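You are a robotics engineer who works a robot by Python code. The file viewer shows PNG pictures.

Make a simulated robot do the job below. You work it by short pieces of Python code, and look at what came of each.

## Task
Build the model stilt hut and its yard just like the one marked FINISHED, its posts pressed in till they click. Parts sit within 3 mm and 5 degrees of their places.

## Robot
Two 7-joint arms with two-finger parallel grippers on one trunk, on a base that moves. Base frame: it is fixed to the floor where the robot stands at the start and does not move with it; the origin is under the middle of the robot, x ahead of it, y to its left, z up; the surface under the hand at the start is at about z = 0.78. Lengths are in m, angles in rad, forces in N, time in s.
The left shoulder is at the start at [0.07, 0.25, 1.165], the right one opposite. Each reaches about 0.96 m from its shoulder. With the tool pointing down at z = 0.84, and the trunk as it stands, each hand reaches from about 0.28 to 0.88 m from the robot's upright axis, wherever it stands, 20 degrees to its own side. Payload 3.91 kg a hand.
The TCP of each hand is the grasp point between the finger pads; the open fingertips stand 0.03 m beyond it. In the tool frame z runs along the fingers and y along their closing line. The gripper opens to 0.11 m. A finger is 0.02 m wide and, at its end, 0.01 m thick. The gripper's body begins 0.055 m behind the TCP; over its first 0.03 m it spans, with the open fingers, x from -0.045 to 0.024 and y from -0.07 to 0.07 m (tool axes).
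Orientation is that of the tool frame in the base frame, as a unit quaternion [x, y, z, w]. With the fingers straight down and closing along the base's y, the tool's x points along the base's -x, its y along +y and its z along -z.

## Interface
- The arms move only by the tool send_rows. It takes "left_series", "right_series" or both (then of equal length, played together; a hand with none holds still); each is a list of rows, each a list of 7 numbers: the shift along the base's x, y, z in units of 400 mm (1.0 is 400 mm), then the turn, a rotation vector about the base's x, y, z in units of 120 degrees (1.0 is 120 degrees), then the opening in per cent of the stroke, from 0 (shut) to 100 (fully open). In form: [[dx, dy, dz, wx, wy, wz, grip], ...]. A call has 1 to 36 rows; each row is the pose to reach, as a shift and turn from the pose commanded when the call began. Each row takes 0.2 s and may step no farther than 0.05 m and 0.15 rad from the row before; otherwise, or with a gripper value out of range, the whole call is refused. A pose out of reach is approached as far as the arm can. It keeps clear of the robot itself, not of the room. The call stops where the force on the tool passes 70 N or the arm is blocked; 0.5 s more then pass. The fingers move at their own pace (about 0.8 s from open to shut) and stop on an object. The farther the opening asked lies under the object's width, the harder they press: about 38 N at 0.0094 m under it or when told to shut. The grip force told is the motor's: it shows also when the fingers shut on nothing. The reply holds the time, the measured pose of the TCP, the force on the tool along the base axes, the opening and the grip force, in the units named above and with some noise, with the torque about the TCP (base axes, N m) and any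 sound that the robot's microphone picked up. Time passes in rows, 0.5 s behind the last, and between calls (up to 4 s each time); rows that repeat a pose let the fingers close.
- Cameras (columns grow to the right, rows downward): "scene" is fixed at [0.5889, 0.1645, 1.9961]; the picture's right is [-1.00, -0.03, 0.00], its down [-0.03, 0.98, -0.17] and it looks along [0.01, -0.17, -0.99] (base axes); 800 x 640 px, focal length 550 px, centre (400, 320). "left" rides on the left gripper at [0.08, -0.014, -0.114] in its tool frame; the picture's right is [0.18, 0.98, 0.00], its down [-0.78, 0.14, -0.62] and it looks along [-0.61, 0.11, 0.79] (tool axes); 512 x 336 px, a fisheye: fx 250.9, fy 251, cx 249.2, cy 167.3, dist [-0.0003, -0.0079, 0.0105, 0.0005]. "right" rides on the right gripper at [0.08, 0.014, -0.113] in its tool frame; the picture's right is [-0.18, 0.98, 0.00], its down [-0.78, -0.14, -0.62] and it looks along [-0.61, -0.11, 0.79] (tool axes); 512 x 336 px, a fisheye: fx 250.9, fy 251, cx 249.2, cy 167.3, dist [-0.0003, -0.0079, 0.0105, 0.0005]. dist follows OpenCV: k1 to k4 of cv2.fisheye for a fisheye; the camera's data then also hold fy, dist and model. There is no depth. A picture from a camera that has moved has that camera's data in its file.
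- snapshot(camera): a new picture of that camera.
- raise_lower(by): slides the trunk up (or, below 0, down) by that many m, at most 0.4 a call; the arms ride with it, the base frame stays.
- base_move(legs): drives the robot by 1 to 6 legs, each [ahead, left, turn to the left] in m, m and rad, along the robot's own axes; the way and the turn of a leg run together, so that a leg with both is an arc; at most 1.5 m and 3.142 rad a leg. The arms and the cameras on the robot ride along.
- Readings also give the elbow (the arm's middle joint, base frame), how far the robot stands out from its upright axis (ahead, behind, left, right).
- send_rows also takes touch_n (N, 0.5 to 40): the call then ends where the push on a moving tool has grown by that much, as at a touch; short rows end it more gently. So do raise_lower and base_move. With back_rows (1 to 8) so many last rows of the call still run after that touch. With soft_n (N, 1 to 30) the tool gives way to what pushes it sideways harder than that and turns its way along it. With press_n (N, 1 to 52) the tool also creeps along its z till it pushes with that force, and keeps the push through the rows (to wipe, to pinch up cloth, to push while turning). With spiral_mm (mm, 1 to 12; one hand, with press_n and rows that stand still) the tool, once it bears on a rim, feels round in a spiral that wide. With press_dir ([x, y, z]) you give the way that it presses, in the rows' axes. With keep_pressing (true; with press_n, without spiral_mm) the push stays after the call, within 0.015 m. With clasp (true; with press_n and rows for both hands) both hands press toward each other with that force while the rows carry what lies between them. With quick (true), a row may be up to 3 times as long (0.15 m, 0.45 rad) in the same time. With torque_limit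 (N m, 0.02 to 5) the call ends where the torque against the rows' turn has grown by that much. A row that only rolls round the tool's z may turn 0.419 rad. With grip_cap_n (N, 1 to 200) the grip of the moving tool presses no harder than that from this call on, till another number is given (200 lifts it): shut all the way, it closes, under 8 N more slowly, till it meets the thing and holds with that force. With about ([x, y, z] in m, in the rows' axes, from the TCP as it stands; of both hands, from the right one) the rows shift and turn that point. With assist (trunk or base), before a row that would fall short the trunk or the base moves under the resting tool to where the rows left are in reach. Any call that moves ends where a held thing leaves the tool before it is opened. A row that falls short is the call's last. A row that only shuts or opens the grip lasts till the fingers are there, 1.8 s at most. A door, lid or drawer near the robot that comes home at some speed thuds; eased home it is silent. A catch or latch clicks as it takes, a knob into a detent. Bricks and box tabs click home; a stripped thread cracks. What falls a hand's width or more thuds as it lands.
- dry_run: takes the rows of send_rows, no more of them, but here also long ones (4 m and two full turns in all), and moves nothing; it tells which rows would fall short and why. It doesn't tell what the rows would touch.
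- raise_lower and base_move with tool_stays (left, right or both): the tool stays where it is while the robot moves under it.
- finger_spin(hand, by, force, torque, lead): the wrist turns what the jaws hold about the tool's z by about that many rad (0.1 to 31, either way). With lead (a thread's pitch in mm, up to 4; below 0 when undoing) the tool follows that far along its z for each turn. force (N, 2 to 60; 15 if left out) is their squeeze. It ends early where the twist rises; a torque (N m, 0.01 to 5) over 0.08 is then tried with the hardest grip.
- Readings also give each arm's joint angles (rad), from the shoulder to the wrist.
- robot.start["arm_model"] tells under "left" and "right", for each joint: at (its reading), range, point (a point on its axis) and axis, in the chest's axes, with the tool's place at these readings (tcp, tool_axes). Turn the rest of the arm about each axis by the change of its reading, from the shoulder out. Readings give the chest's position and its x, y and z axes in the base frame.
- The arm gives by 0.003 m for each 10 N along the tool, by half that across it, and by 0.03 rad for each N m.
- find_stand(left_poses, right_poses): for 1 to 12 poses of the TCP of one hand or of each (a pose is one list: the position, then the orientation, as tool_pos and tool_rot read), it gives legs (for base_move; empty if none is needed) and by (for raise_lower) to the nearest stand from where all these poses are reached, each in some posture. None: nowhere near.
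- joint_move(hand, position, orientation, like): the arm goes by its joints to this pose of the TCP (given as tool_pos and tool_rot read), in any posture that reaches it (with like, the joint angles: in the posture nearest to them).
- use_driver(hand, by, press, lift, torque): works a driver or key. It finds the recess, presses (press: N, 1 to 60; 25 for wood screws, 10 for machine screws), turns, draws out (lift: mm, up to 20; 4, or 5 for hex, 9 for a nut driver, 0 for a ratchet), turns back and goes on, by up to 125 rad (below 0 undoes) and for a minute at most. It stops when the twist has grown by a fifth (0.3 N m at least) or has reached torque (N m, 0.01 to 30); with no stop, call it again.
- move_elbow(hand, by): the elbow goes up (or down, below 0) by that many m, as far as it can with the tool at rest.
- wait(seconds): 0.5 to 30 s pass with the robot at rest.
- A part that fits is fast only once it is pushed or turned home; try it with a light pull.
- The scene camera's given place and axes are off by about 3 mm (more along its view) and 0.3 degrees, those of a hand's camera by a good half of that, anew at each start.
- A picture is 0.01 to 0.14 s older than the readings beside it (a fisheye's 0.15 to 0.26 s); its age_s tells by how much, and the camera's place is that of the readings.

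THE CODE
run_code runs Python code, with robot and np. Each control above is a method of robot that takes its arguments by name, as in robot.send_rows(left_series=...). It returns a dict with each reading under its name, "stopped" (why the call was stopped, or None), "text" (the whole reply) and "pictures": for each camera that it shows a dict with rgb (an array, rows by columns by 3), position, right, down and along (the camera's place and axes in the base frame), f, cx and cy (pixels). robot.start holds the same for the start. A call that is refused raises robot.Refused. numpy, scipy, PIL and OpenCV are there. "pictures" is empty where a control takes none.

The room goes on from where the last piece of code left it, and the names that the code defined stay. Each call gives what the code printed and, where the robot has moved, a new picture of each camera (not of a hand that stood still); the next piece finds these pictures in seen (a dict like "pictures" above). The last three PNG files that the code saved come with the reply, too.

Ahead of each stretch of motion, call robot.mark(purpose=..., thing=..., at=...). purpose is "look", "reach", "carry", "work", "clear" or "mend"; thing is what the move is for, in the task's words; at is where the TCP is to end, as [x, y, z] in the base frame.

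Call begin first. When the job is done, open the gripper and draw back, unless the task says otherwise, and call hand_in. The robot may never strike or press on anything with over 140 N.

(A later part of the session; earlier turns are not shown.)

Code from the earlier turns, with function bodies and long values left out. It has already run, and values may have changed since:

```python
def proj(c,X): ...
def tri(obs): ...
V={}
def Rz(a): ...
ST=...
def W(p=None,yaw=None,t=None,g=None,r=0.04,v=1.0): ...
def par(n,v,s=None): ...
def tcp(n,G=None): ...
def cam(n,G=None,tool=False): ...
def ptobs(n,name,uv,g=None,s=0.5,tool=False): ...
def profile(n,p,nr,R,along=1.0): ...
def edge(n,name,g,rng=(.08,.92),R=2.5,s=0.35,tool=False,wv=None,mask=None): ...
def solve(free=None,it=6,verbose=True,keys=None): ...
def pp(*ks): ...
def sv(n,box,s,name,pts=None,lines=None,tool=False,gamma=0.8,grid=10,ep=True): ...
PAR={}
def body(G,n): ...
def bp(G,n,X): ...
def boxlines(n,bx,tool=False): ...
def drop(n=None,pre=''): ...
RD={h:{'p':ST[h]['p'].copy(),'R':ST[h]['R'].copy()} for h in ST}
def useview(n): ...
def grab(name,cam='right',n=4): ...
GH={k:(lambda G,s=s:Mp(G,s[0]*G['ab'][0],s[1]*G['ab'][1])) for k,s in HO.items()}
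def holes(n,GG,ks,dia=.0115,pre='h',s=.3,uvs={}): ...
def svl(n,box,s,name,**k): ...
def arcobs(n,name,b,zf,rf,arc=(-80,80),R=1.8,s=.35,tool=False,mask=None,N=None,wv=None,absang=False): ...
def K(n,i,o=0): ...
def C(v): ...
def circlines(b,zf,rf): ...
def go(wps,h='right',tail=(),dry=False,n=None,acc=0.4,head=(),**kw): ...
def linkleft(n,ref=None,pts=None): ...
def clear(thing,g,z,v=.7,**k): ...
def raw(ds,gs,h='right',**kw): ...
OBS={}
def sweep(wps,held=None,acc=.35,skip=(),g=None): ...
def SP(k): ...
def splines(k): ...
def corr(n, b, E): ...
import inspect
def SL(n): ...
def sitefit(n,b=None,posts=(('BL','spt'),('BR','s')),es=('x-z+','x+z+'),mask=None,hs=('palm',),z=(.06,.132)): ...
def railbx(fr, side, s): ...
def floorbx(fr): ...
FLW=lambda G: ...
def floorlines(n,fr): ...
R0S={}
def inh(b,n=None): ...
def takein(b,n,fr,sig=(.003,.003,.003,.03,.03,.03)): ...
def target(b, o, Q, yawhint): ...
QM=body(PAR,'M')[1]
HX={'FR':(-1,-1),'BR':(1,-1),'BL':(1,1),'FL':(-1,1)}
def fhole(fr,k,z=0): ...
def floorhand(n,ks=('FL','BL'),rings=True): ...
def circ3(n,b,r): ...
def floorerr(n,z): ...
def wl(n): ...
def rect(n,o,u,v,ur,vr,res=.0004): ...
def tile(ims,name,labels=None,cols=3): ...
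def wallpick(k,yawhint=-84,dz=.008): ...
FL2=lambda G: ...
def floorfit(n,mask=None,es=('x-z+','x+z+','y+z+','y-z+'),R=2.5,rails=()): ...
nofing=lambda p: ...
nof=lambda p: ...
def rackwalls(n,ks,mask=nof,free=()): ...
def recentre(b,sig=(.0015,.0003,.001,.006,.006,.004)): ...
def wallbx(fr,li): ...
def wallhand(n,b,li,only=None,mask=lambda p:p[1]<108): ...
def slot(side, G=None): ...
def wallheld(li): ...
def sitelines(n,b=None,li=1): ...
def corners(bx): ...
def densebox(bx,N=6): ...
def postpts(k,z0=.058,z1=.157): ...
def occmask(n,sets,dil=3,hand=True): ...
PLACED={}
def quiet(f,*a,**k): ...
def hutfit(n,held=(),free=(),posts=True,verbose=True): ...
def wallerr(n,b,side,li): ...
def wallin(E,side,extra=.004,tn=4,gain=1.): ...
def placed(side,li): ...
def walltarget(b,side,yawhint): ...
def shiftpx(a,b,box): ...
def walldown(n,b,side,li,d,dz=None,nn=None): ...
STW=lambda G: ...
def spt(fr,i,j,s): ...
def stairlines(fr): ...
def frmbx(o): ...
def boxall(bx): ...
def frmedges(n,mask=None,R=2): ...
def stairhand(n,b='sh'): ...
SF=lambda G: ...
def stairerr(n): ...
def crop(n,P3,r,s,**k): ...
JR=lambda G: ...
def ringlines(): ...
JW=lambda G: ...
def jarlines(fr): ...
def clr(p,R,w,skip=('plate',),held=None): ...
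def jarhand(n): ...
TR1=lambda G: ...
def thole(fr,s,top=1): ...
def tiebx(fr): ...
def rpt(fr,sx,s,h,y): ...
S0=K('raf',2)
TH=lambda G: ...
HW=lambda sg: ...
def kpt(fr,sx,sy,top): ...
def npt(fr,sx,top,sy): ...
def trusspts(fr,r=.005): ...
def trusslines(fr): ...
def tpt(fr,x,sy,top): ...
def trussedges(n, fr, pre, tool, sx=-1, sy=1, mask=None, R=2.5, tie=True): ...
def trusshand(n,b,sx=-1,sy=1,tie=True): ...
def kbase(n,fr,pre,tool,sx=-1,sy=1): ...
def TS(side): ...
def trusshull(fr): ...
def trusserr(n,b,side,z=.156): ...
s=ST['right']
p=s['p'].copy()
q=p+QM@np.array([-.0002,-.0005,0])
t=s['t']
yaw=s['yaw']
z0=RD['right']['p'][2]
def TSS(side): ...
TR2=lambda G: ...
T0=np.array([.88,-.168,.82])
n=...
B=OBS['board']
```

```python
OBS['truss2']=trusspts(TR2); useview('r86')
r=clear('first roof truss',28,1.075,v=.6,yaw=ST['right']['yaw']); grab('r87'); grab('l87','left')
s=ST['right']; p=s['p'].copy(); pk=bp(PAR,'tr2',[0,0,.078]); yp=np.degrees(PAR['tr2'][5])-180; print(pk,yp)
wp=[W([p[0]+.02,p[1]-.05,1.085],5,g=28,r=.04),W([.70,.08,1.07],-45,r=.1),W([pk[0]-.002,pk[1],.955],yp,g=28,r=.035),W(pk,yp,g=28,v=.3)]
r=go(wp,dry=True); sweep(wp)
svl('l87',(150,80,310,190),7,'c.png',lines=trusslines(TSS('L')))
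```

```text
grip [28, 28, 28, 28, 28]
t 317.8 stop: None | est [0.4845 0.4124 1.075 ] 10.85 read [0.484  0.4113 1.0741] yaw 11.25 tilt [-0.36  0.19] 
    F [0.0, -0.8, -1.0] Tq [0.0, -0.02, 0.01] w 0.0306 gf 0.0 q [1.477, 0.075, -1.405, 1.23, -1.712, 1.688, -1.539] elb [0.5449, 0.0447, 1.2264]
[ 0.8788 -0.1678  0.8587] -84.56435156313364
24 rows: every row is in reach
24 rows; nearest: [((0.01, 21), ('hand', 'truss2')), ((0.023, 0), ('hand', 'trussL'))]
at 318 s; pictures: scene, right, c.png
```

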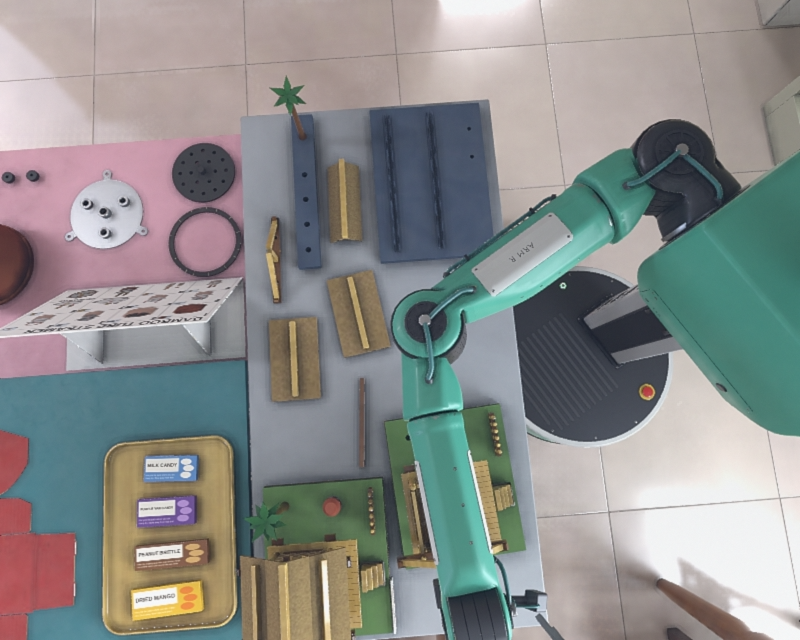

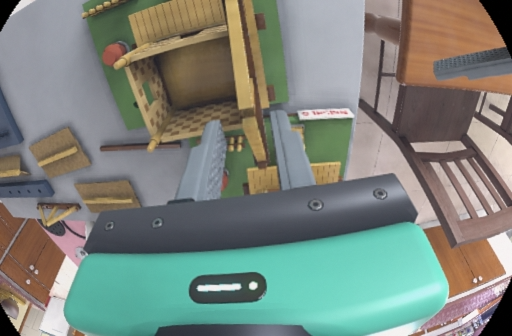

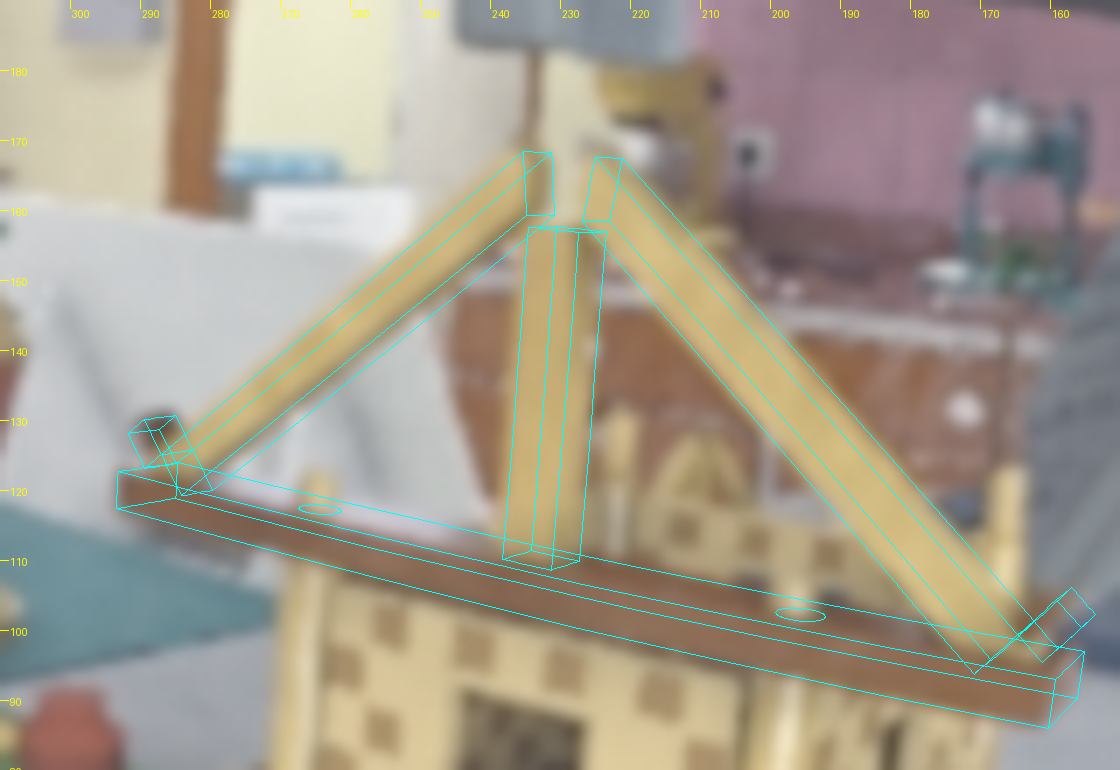

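```python
robot.mark(purpose='reach',thing='second roof truss',at=[float(x) for x in pk])
r=go(wp); grab('r88'); n='r88'; m=occmask(n,[],dil=2)
for it in range(3):
    trussedges(n,TR2,'t2',False,sx=1,sy=-1,mask=m,R=5 if it==0 else 1.8)
    solve(free=['T:'+n],verbose=it==2)
p,R=tcp(n); o,Q=TR2(PAR); print(p,R.T@(o-p),(R.T@Q).round(4))
sv(n,(190,0,310,200),5.5,'a.png',lines=trusslines(TR2))
```

```text
grip [28, 28, 28, 28, 28, 28, 28, 28, 28, 28, 28, 28, 28, 28, 28, 28, 28, 28, 28, 28, 28, 28, 28, 28]
t 323.1 stop: None | est [ 0.8788 -0.1678  0.8587] -84.56 read [ 0.8809 -0.1697  0.8592] yaw -84.32 tilt [0. 0.] 
    F [-0.6, -0.9, 0.2] Tq [0.0, 0.0, 0.02] w 0.0306 gf 0.1 q [1.054, 1.087, -1.332, 1.049, -1.667, 1.257, -1.066] elb [0.5749, -0.3556, 1.1659]
factors 4 rms 1.05 worst [(('r88', 't2tr'), 1.6)]
[ 0.8814 -0.1695  0.8591] [ 0.002  -0.0026  0.0784] [[ 1.      0.0046 -0.0001]
 [ 0.0046 -1.      0.002 ]
 [-0.0001 -0.002  -1.    ]]
at 323 s; pictures: scene, right, a.png
```

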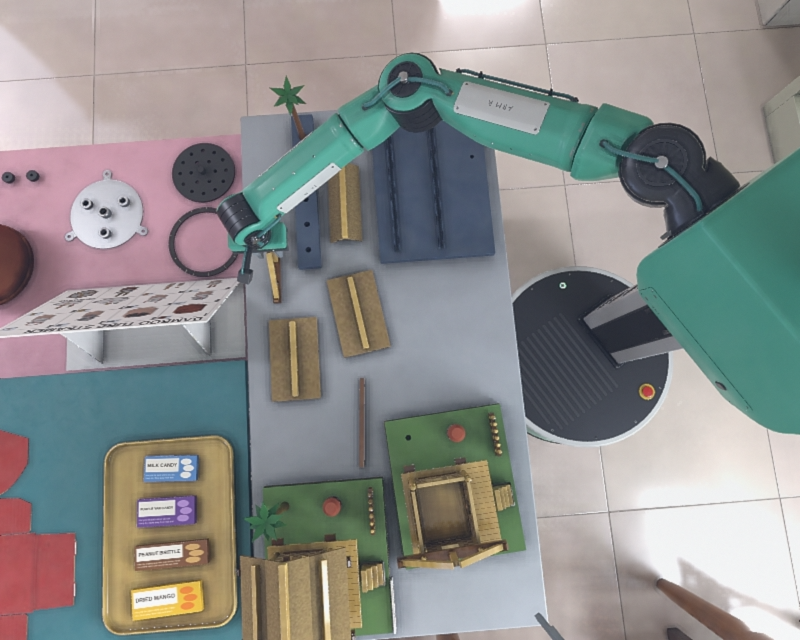

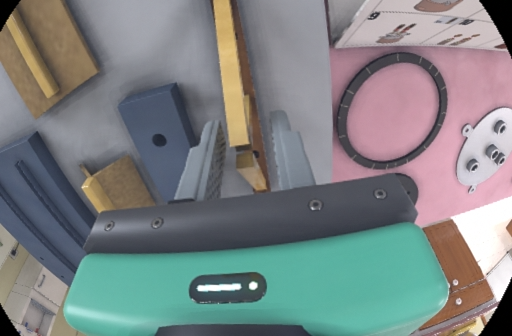

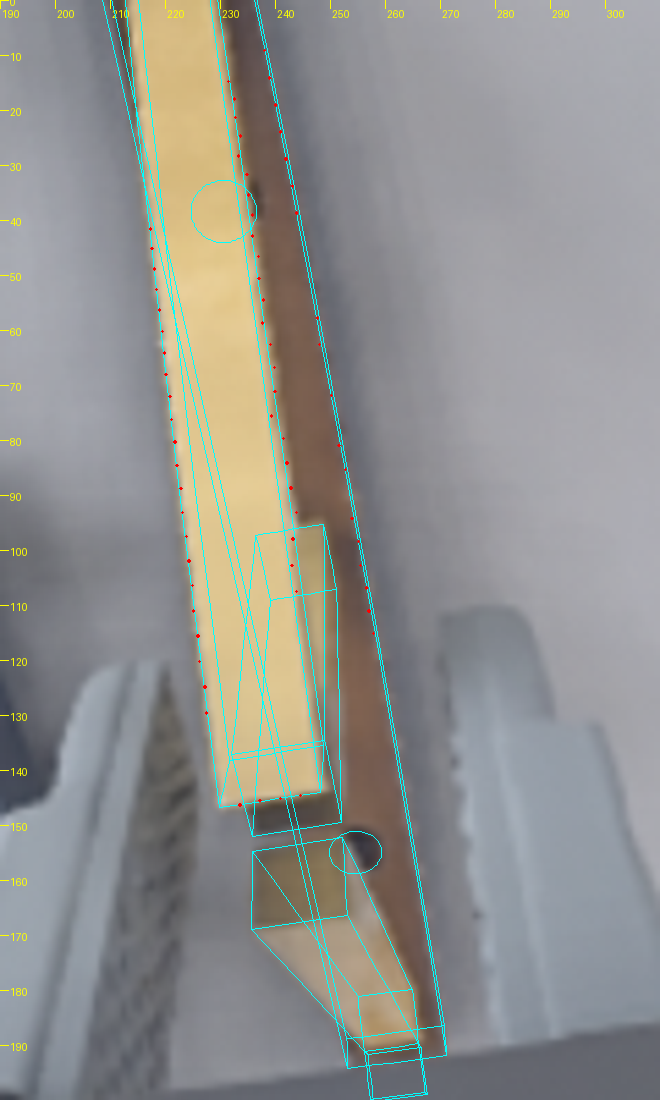

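```python
r=raw([[-.0012,.0004,0],[-.0012,.0004,0]],[22,0]); grab('r89'); n='r89'
takein('th2','r88',TR2); x=PAR['th2'].copy(); x[0]=.0003; x[1]=0; x[3]=0; x[5]=0; par('th2',x,[.002,.0004,.001,.006,.004,.004])
trusshand(n,'th2',sx=1,sy=-1)
sv(n,(220,80,290,180),10,'b.png',lines=trusslines(inh('th2',n))); sv(n,(220,80,290,180),10,'a.png',ep=False)
```

```text
t 324.5 stop: None | est [ 0.8776 -0.1674  0.8587] -84.56 read [ 0.879  -0.1671  0.8589] yaw -84.25 tilt [-0.01  0.16] 
    F [-0.4, -0.4, 0.6] Tq [0.0, 0.0, -0.02] w 0.0095 gf 38.5 q [1.052, 1.087, -1.332, 1.056, -1.669, 1.26, -1.058] elb [0.5749, -0.3556, 1.1659]
th2 [ 0.002  -0.0026  0.0784  0.002   0.0001  0.0046] [[1.0, 0.0, -0.0], [0.0, -1.0, 0.0], [-0.0, -0.0, -1.0]]
factors 4 rms 0.77 worst []
  th2 [ 0.0001 -0.0004  0.0783  0.0003 -0.0002  0.0008] +- [0.63 0.19 0.86 3.27 3.92 3.06]
at 325 s; pictures: scene, right, b.png, a.png
```

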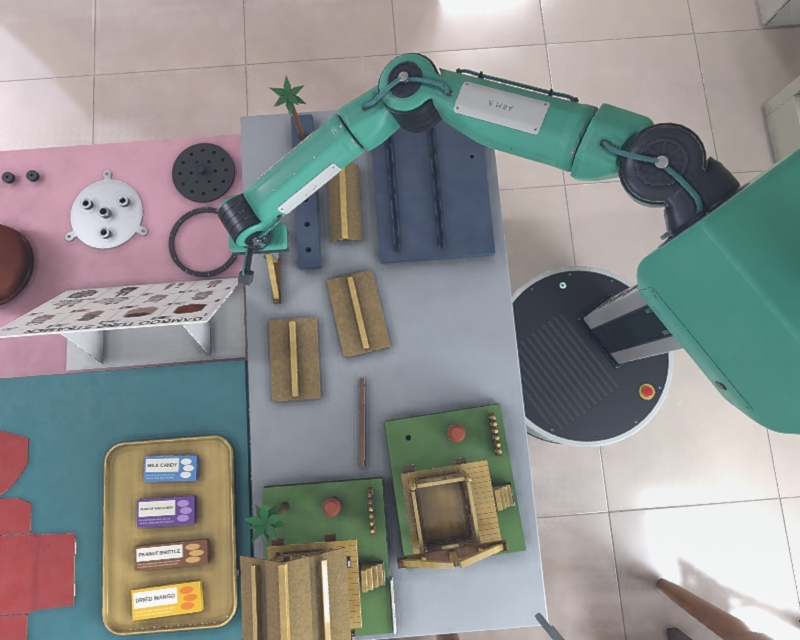

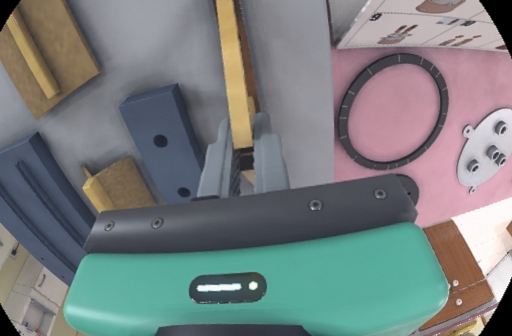

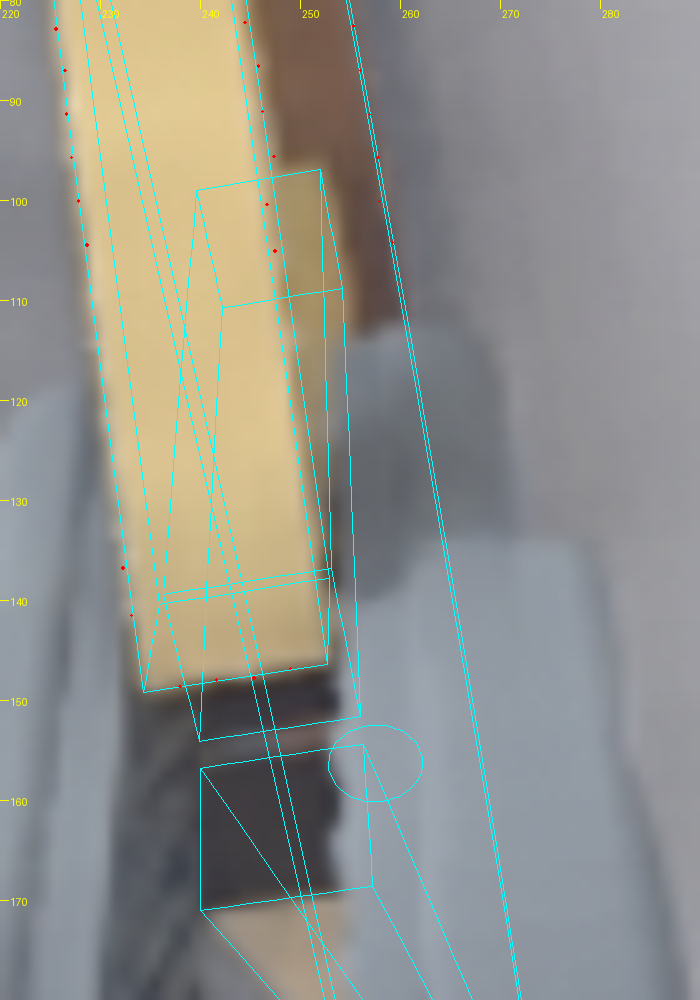

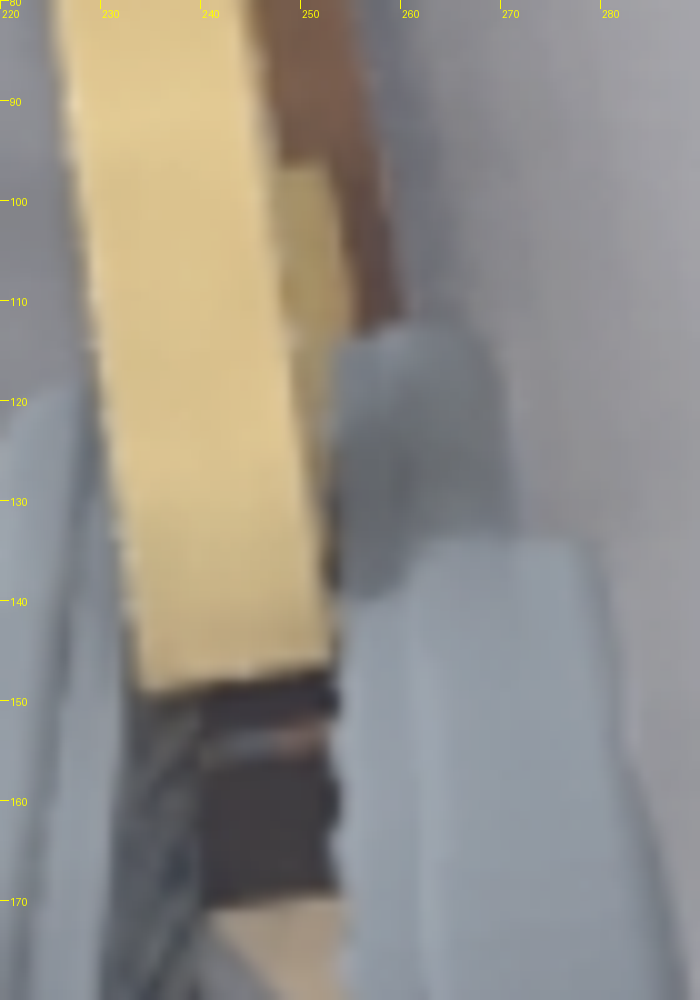

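```python
ptobs('r89','th2kb',(252.7,96.0),kpt(inh('th2'),1,-1,0),.4,tool=True); solve(free=['th2']); pp('th2')
OBS.pop('truss2'); s=ST['right']; s['p']=s['p']+np.array([.001,0,0])
o,Q=TSS('R')(PAR); tg,ty,tt=target('th2',o,Q@Rz(180),10); print(tg,ty,tt); tg[2]+=.016+.005; p=s['p'].copy()
wp=[W([p[0],p[1],.885],s['yaw'],v=.4,r=.01),W([p[0]-.04,p[1],.99],s['yaw'],v=.8,r=.04),W([.64,.04,1.08],-25,r=.08),W([tg[0],tg[1],1.08],ty,r=.02),W(tg,ty,v=.18)]
heldT=trusspts(inh('th2'))
r=go(wp,dry=True,acc=.35); sweep(wp,heldT,g=.01)
```

```text
factors 5 rms 1.00 worst []
  th2 [ 0.0007 -0.0002  0.0779 -0.0001  0.0026 -0.0003] +- [0.5  0.18 0.81 3.13 3.36 2.98]
[0.5074 0.2905 1.0229] 10.705046923485263 [ 0.0004 -0.0026  0.    ]
23 rows: every row is in reach
23 rows; nearest: [((0.003, 22), ('held', 'postBR')), ((0.003, 22), ('held', 'postFR')), ((0.024, 22), ('held', 'wallB')), ((0.024, 22), ('held', 'wallF')), ((0.024, 22), ('held', 'wallR'))]
at 325 s; pictures: scene
```

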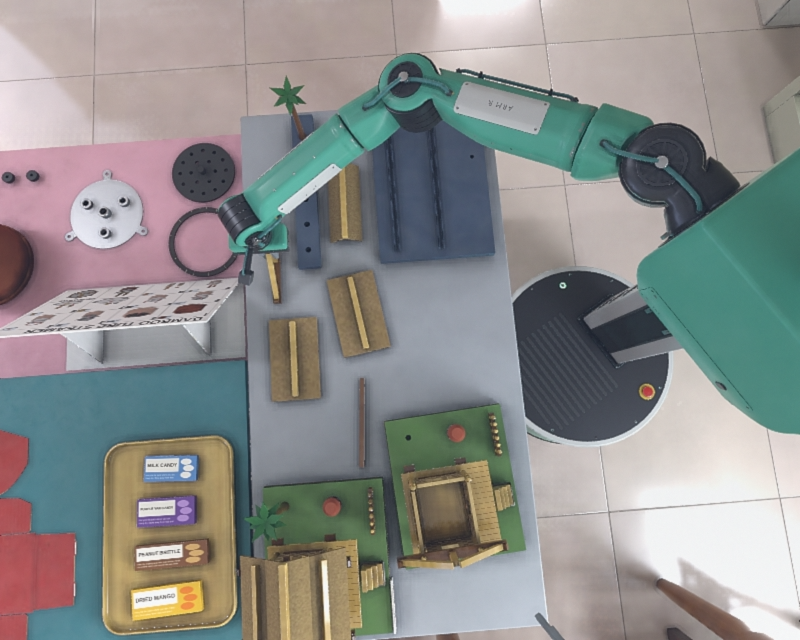

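```python
robot.mark(purpose='carry',thing='second roof truss',at=[float(tg[0]),float(tg[1]),1.023])
r=go(wp,acc=.35,tail=[0]); grab('r90'); grab('l90','left'); n='r90'
trusshand(n,'th2',sx=1,sy=-1,tie=False)
def hutfit2(n,held):
    held=list(held)+trusshull(TSS('L')); hutfit(n,held,free=['fl2'])
hutfit2(n,trusshull(inh('th2',n))); E=trusserr(n,'th2','R')
L=trusslines(inh('th2',n))+sum([splines(k) for k in HX],[])+trusslines(TSS('L'))
sv(n,(140,0,440,200),3.6,'a.png',lines=L+sum([boxlines(n,b) for b in PLACED.values()],[]))
svl('l90',(140,90,270,190),8,'b.png',lines=trusslines(inh('th2',n))+sum([splines(k) for k in HX],[]))
```

```text
grip [0, 0, 0, 0, 0, 0, 0, 0, 0, 0, 0, 0, 0, 0, 0, 0, 0, 0, 0, 0, 0, 0, 0, 0]
t 329.4 stop: None | est [0.5074 0.2905 1.0439] 10.71 read [0.5069 0.2907 1.0464] yaw 11.02 tilt [0.22 0.14] 
    F [-0.3, -0.1, 1.7] Tq [-0.03, -0.07, -0.01] w 0.0095 gf 38.4 q [1.384, 0.386, -1.379, 1.642, -1.738, 1.696, -1.445] elb [0.5976, -0.0689, 1.1942]
factors 8 rms 1.95 worst [(('r90', 'th2rl'), 3.0), (('r90', 'th2re'), 3.0), (('r89', 'th2rl'), 2.3), (('r89', 'th2tr'), 1.5)]
  th2 [ 0.0005 -0.0002  0.0781  0.0031  0.0029  0.0017] +- [0.49 0.18 0.79 3.18 3.33 2.94]
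factors 53 rms 0.70 worst [(('r51', 'fl2:x-z+'), 2.0), (('r56', 'fl2:y-z+'), 1.7), (('r66', 'fl2:y+z+'), 1.6), (('r56', 'fl2:x+z+'), 1.6)]
FR [-1.23 -0.36  7.27] [0.44 0.41 0.65]
BR [-1.33 -0.27  6.71] [0.44 0.41 0.63]
tcp [0.5065 0.2898 1.046 ] est [0.5074 0.2905 1.0439] (np.float64(10.889695844426017), array([0.0022, 0.003 , 0.    ])) 10.705046923485265
at 329 s; pictures: scene, right, a.png, b.png
```

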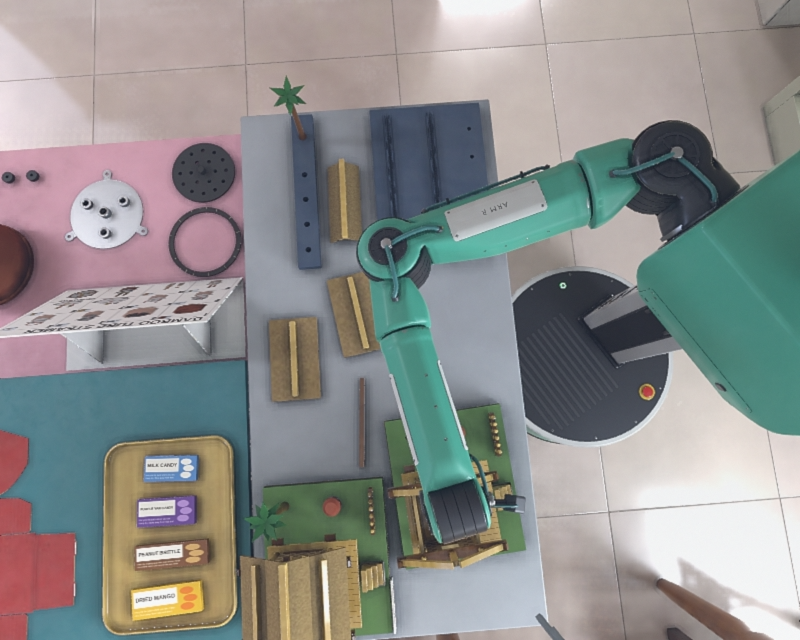

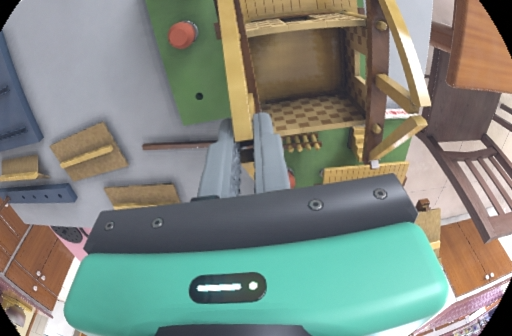

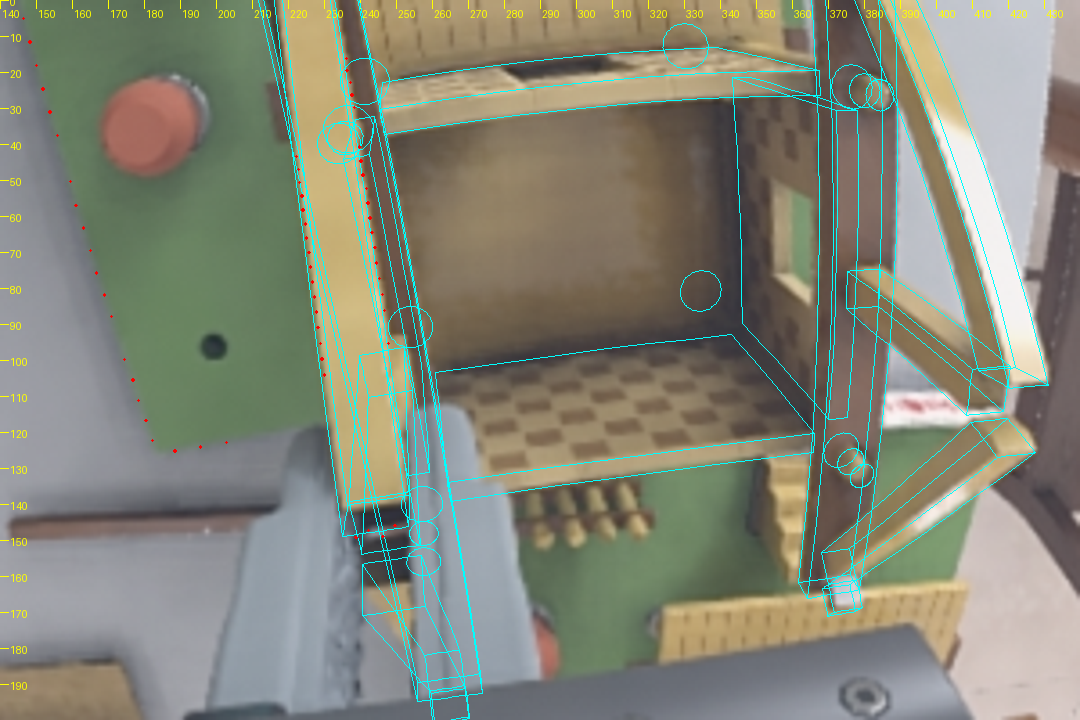

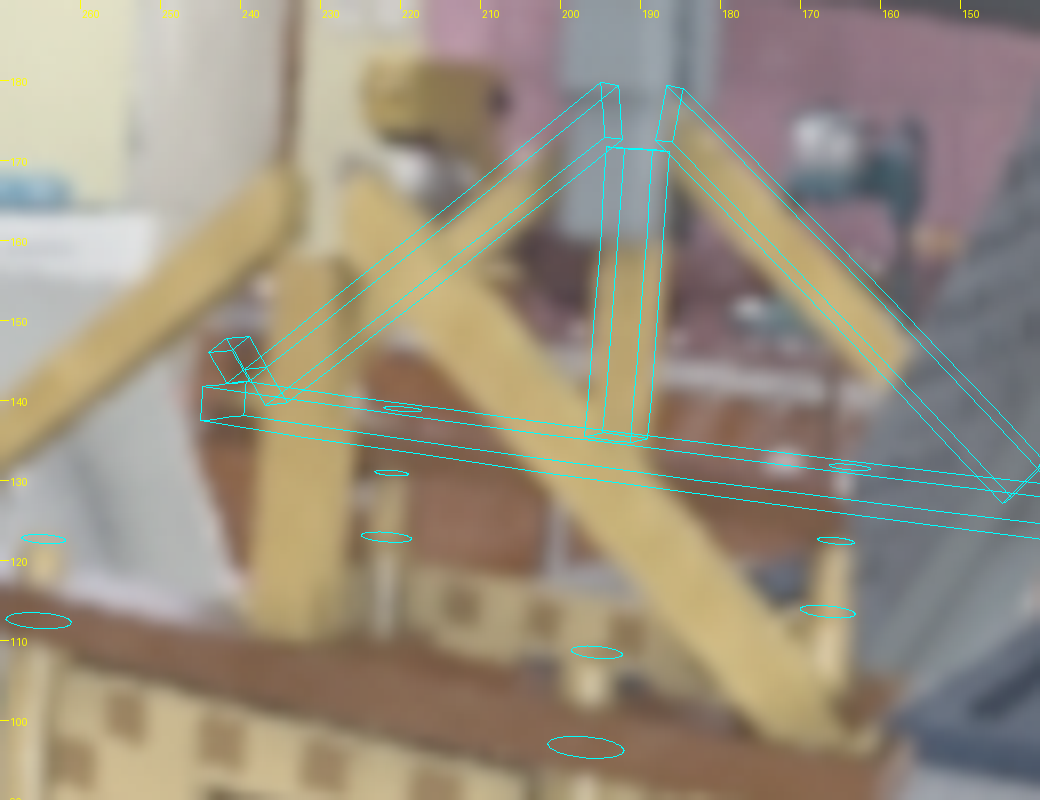

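```python
n='r90'; drop(n,'th2'); solve(free=['th2'],verbose=False); R0S['th2b']=R0S['th2']; x=PAR['th2'].copy(); x[2]+=.0065; par('th2b',x,[.002,.0003,.003,.006,.02,.003])
trusshand(n,'th2b',sx=1,sy=-1,tie=True)
sv(n,(220,70,290,180),9,'a.png',ep=False); sv(n,(200,0,290,180),6,'b.png',lines=trusslines(inh('th2b',n)))
svl('l90',(140,90,270,190),8,'c.png',lines=trusslines(inh('th2b',n))+sum([splines(k) for k in HX],[]))
```

```text
factors 4 rms 0.99 worst [(('r90', 'th2btr'), 1.6)]
  th2b [ 0.0003 -0.0005  0.0846  0.0054 -0.0052  0.0011] +- [ 1.25  0.18  1.78  4.16 16.    2.59]
at 329 s; pictures: a.png, b.png, c.png
```

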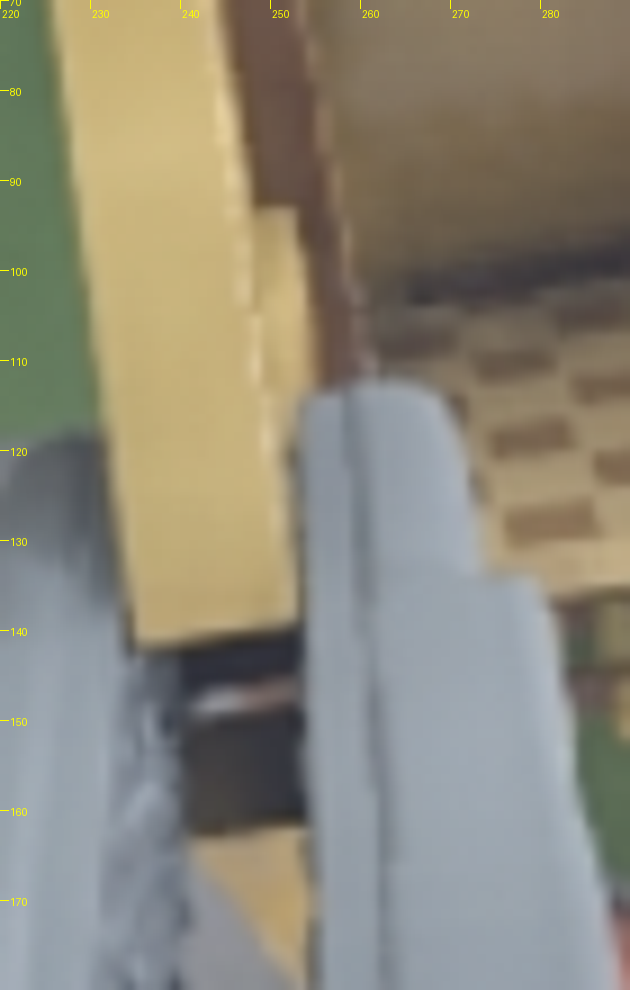

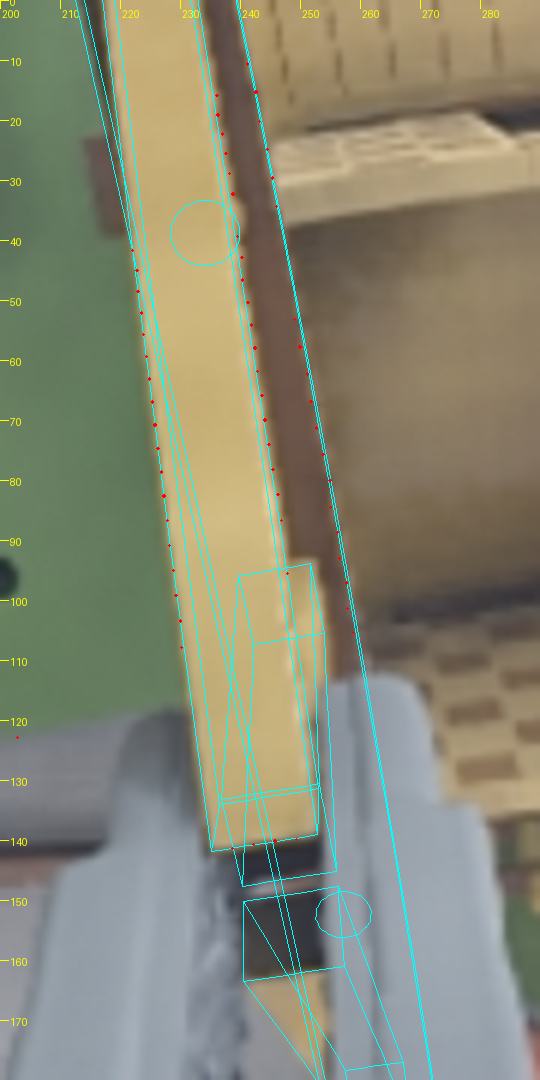

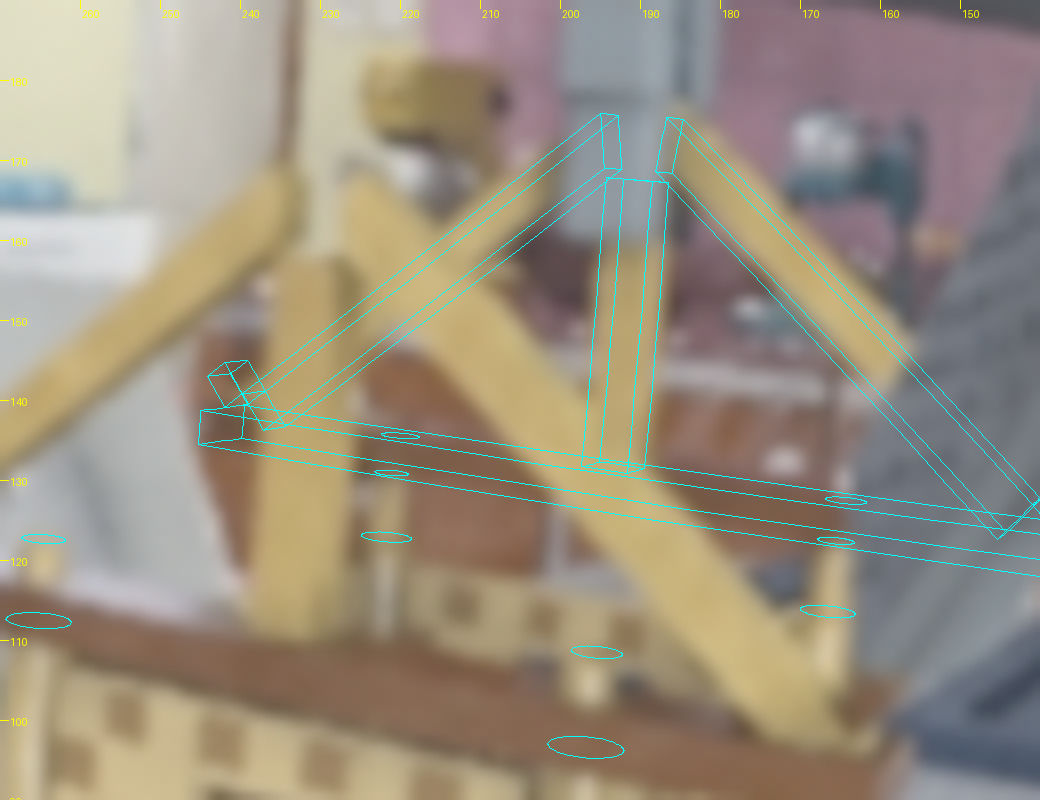

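```python
n='r90'; b='th2b'
ptobs(n,'th2bkb',(252.9,93.0),kpt(inh(b),1,-1,0),.4,tool=True)
quiet(edge,n,b+'fe',lambda G:(rpt(inh(b),-1,S0,0,HW(1))(G),rpt(inh(b),-1,S0,0,HW(-1))(G)),R=2,s=.4,tool=True,rng=(.2,.7))
solve(free=[b]); pp(b)
# wall-top landmarks, from the views in which the hut was fitted well
for sd_ in'FB': par('w'+sd_,[0,0,0],[.0007,.0007,.0005])
def wtop(sd_,s_):
    def g(G):
        o,Q=slot(sd_)(G); e=G['w'+sd_]; return tuple(o+Q@np.array([u*.05,s_*G['wdim'][2]/2+e[0 if u>0 else 1],e[2]]) for u in(-1,1))
    return g
def wallmarks(n,held):
    m=occmask(n,list(held)+[postpts(k,.13) for k in HX],dil=2)
    for sd_ in'FB':
        o,Q=slot(sd_)(PAR); far=-np.sign((cam(n)['position']-o)@Q[:,1]); quiet(edge,n,'wt'+sd_,wtop(sd_,far),R=1.8,s=.35,mask=m)
for m_ in('r84','r85','r86'): wallmarks(m_,trusshull(inh('th1',m_))); quiet(holes,m_,GH,[]) 
wallmarks('r73',[]); solve(free=['wF','wB']); pp('wF'); pp('wB')
for it in range(2):
    wallmarks(n,trusshull(inh(b,n))+trusshull(TSS('L'))); holes(n,GH,['palm'])
    for k in('FL','BL'): quiet(arcobs,n,'T'+k,SP(k),K('pd',7,-.001),K('pd',6),(115,245),R=2,s=.6)
    solve(free=['T:'+n])
E=trusserr(n,b,'R')
sv(n,(340,0,420,150),7,'a.png',lines=sum([splines(k) for k in HX],[]))
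```

```text
factors 6 rms 1.21 worst [(('r90', 'th2btr'), 2.1), (('r90', 'th2bkb'), 1.8)]
  th2b [ 0.001  -0.0003  0.0842  0.0042  0.0008  0.0004] +- [0.61 0.17 1.02 3.47 6.12 2.54]
factors 8 rms 0.90 worst []
  wF [ 0.0001 -0.0005 -0.0004] +- [0.19 0.21 0.43]
  wB [-0.0003 -0.0002 -0.0001] +- [0.39 0.35 0.43]
   r90 palm [ 0.  -0.1] dia 10.8;
factors 7 rms 0.75 worst []
   r90 palm [0.1 0. ] dia 10.9;
factors 7 rms 0.72 worst []
FR [-1.62 -0.3   2.25] [0.18 0.28 0.37]
BR [-1.72 -0.2   1.86] [0.18 0.27 0.34]
tcp [0.5067 0.2899 1.0472] est [0.5074 0.2905 1.0439] (np.float64(10.829496750684457), array([0.0032, 0.0037, 0.    ])) 10.705046923485265
at 329 s; pictures: a.png
```

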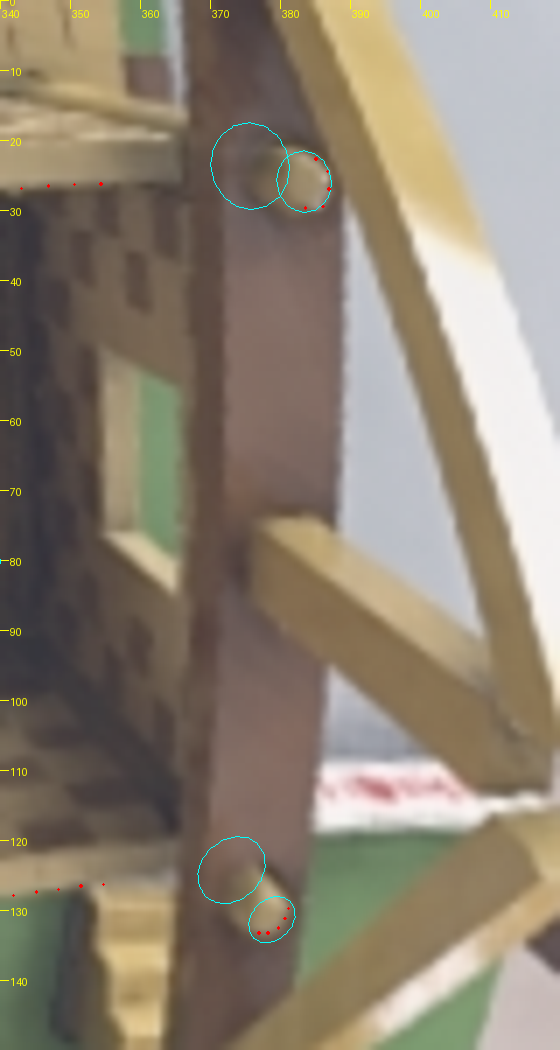

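```python
n='l90'; print(cam(n)['position'], cam(n)['along'])
try: linkleft(n)
except Exception as e: print('link',e)
def midline(n,name,a,b,hw,wv=(0,1,-1),N=8,s=.3):
    c=cam(n); A,B_=a(PAR),b(PAR); P_=[]
    for u in np.linspace(0,1,N):
        x=A+(B_-A)*u; p0,p1=proj(c,[x,x+(B_-A)*.01]); d=(p1-p0)/np.linalg.norm(p1-p0); nr=np.array([-d[1],d[0]])
        ts,pr=profile(n,p0,nr,hw); v=(pr@np.array(wv,float)); pk=v[np.abs(ts)<1.5].mean(); e=[]
        for sg in(-1,1):
            vv=v[ts*sg>=0][::sg]; tt=ts[ts*sg>=0][::sg]; h=(pk+vv[-4:].mean())/2; i=np.argmax(vv<h)
            if i>0: e.append(np.interp(h,[vv[i],vv[i-1]],[tt[i],tt[i-1]]))
        if len(e)==2: P_.append((np.mean(e),e[1]-e[0],p0+nr*np.mean(e),nr))
    print(name,'offset px',np.round([q[0] for q in P_],2),'width',np.round(np.mean([q[1] for q in P_]),2),'normal',P_[0][3].round(2)); return [q[2] for q in P_]
def fp(fr,v): return lambda G:fr(G)[0]+fr(G)[1]@np.array(v)
fr=inh('th2b','r90')
midline(n,'kingR',fp(fr,[0,0,.028]),fp(fr,[0,0,.046]),8)
midline(n,'rafR',rpt(fr,1,.025,-.005,0),rpt(fr,1,.06,-.005,0),8)
midline(n,'kingL',fp(TSS('L'),[0,0,.02]),fp(TSS('L'),[0,0,.04]),10)
midline(n,'rafL',rpt(TSS('L'),1,.03,-.005,0),rpt(TSS('L'),1,.08,-.005,0),9)
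midline('l87','rafL-',rpt(TSS('L'),-1,.03,-.005,0),rpt(TSS('L'),-1,.06,-.005,0),12)
midline('l87','pinFR',fp(SP('FR'),[0,0,.145]),fp(SP('FR'),[0,0,.152]),5,N=4); midline('l87','pinBR',fp(SP('BR'),[0,0,.145]),fp(SP('BR'),[0,0,.152]),5,N=4)
c=cam(n); o=fr(PAR)[0]+[0,0,.04]; print('px per mm X,Y,Z',[(proj(c,[o+QM[:,i]*.001])[0]-proj(c,[o])[0]).round(2) for i in range(3)])
svl('l90',(150,110,230,185),13,'c.png')
```

```text
[0.2761 0.6485 1.031 ] [ 0.7198 -0.6939 -0.0183]
left link 30 shift [ 0.17 -0.29] res 0.11 moved [-0.0003 -0.0002  0.0007]
kingR offset px [0.66 0.51 0.41 0.34 0.32 0.33 0.33 0.3 ] width 8.3 normal [-1.   -0.08]
rafR offset px [-0.73 -1.   -0.91 -0.75 -0.59 -0.53 -0.71 -0.77] width 7.38 normal [ 0.71 -0.7 ]
kingL offset px [-0.27 -0.81 -1.   -0.93 -0.76 -0.57 -0.31 -0.18] width 11.05 normal [-1.   -0.08]
rafL offset px [1.46 1.35 1.29 1.1  0.94 1.16 0.97 0.96] width 7.8 normal [0.64 0.77]
rafL- offset px [-1.98 -1.64 -0.01  0.06  0.12  0.3  -0.01 -0.94] width 11.48 normal [ 0.75 -0.66]
pinFR offset px [-0.51 -0.62 -0.69 -0.74] width 5.53 normal [-0.99 -0.12]
pinBR offset px [-0.    0.06  0.18  0.24] width 3.48 normal [-1.   -0.08]
px per mm X,Y,Z [array([0.54, 0.06]), array([ 0.22, -0.02]), array([-0.05,  0.59])]
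at 329 s; pictures: c.png
```

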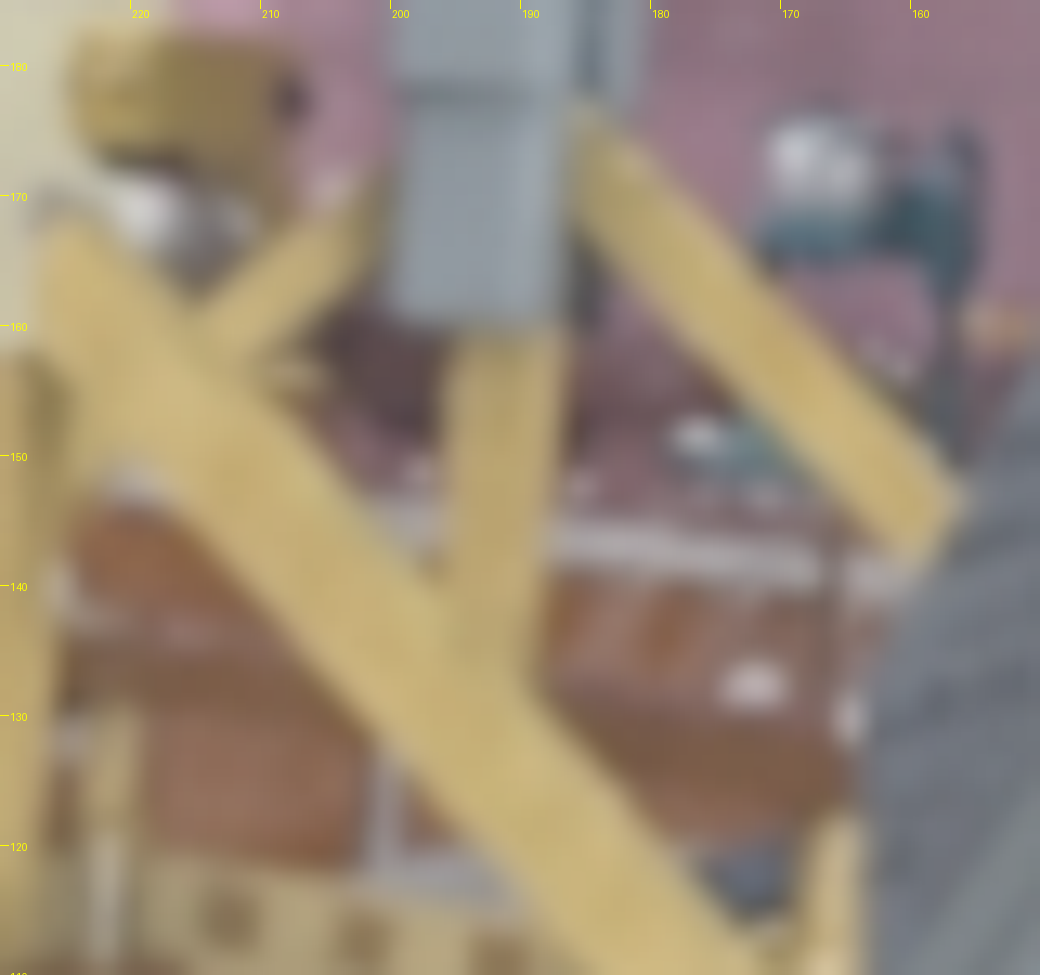

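```python
n='r90'; fr=inh('th2b',n)
L=[circlines(thole(fr,1),C(0.),K('tie',3)),circlines(thole(fr,1,0),C(0.),K('tie',3))]+splines('FR')[1:]
a=crop(n,thole(fr,1)(PAR)[0],14,18,lines=L,ep=False); b_=crop(n,thole(fr,1)(PAR)[0],14,18,ep=False)
fr1=inh('th1','r85'); L1=[circlines(thole(fr1,-1),C(0.),K('tie',3))]+splines('FL')[1:]
fr2=inh('th2','r89'); L2=[circlines(thole(fr2,1),C(0.),K('tie',3))]
tile([a,b_,crop('r85',thole(fr1,-1)(PAR)[0],14,18,lines=L1,ep=False),crop('r89',thole(fr2,1)(PAR)[0],14,18,lines=L2,ep=False)],'a.png',cols=2)
```

```text
at 329 s; pictures: a.png
```

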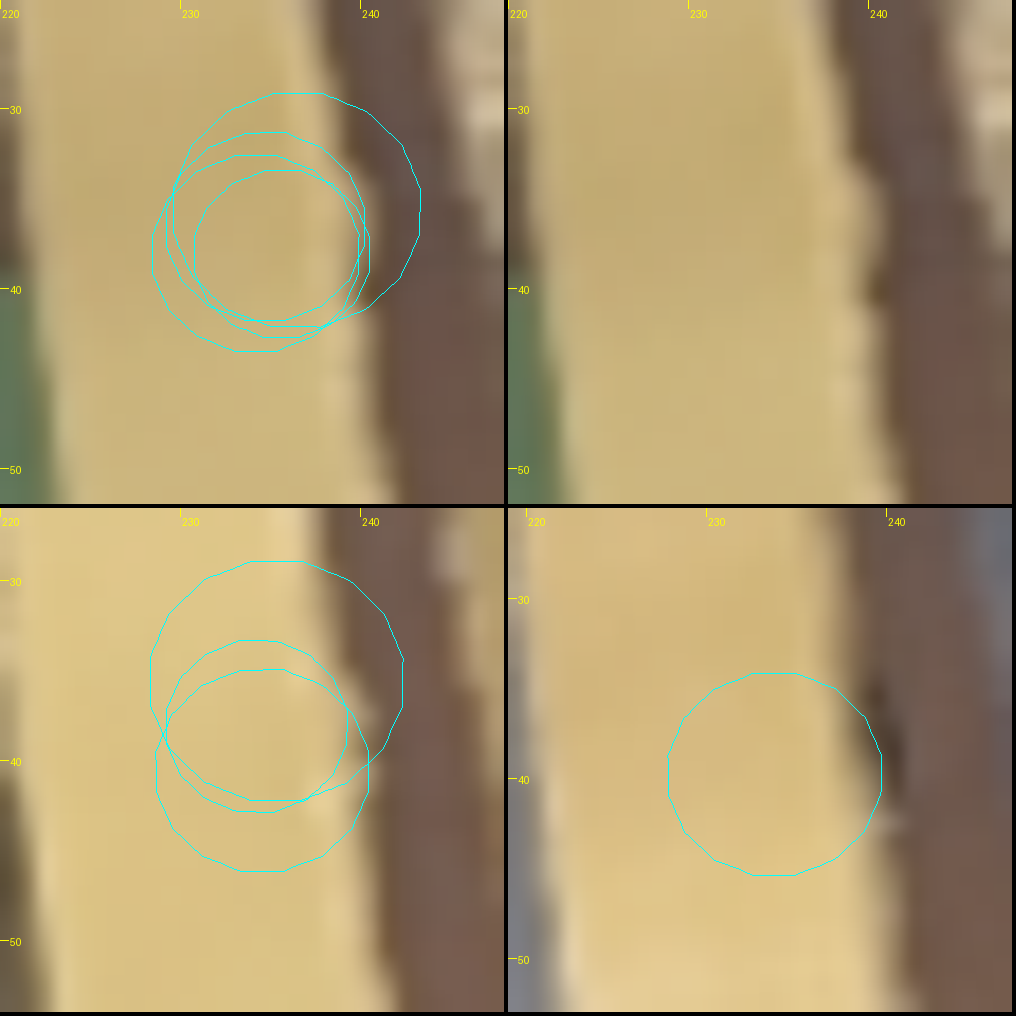

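```python
s=ST['right']; p=s['p'].copy(); q=p+QM@np.array([.0019,.0002,0]); t=s['t']; yaw=s['yaw']; z0=RD['right']['p'][2]
r=go([W([q[0],q[1],p[2]+.0005],yaw,t=t,v=.02,r=.0002),W([q[0],q[1],p[2]-.006],yaw,t=t,v=.035,r=.001),W([q[0],q[1],p[2]-.021],yaw,t=t,v=.055)],touch_n=5); print('went down',z0-RD['right']['p'][2])
grab('r91'); grab('l91','left'); n='r91'
def hutfit3(n,held):
    hutfit2(n,held)
    for it in range(2):
        wallmarks(n,list(held)+trusshull(TSS('L'))); quiet(holes,n,GH,['palm'])
        for k in('FL','BL'): quiet(arcobs,n,'T'+k,SP(k),K('pd',7,-.001),K('pd',6),(115,245),R=2,s=.6)
        solve(free=['T:'+n],verbose=it==1)
hutfit3(n,trusshull(inh('th2b',n))); E=trusserr(n,'th2b','R',.14)
svl('l91',(140,90,270,190),8,'c.png',lines=trusslines(TSS('R'))); sv(n,(200,0,290,180),5,'b.png',lines=trusslines(inh('th2b',n)))
```

```text
grip [0, 0, 0, 0, 0, 0, 0, 0, 0, 0, 0, 0, 0]
t 330.9 stop: stopped in row 5 (right hand): the force on the tool changed by as much as was asked; the commanded pose now lies on the row's line, as far along as the tool got | est [0.508  0.2904 1.0448] 11.02 read [0.508  0.2904 1.0448] yaw 11.02 tilt [0.21 0.25] 
    F [0.3, -0.3, 0.2] Tq [0.01, -0.04, -0.02] w 0.0095 gf 37.9 q [1.384, 0.387, -1.379, 1.641, -1.737, 1.696, -1.449] elb [0.6, -0.07, 1.1938]
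   > stopped in row 5 (right hand): the force on the tool changed by as much as was asked; the commanded pose now lies on the row's line, as far along as the tool got
went down 0.0016000000000000458
factors 63 rms 0.72 worst [(('r51', 'fl2:x-z+'), 2.0), (('r56', 'fl2:y-z+'), 1.7), (('r66', 'fl2:y+z+'), 1.6), (('r56', 'fl2:x+z+'), 1.6), (('r86', 'wtF'), 1.6)]
factors 7 rms 0.63 worst []
FR [-0.53 -0.15 16.25] [0.18 0.28 0.36]
BR [-0.62  0.1  15.73] [0.18 0.27 0.34]
tcp [0.5078 0.2902 1.0451] est [0.508  0.2904 1.0448] (np.float64(10.878960146488685), array([0.0041, 0.0051, 0.    ])) 11.021953910015629
at 331 s; pictures: scene, c.png, b.png
```

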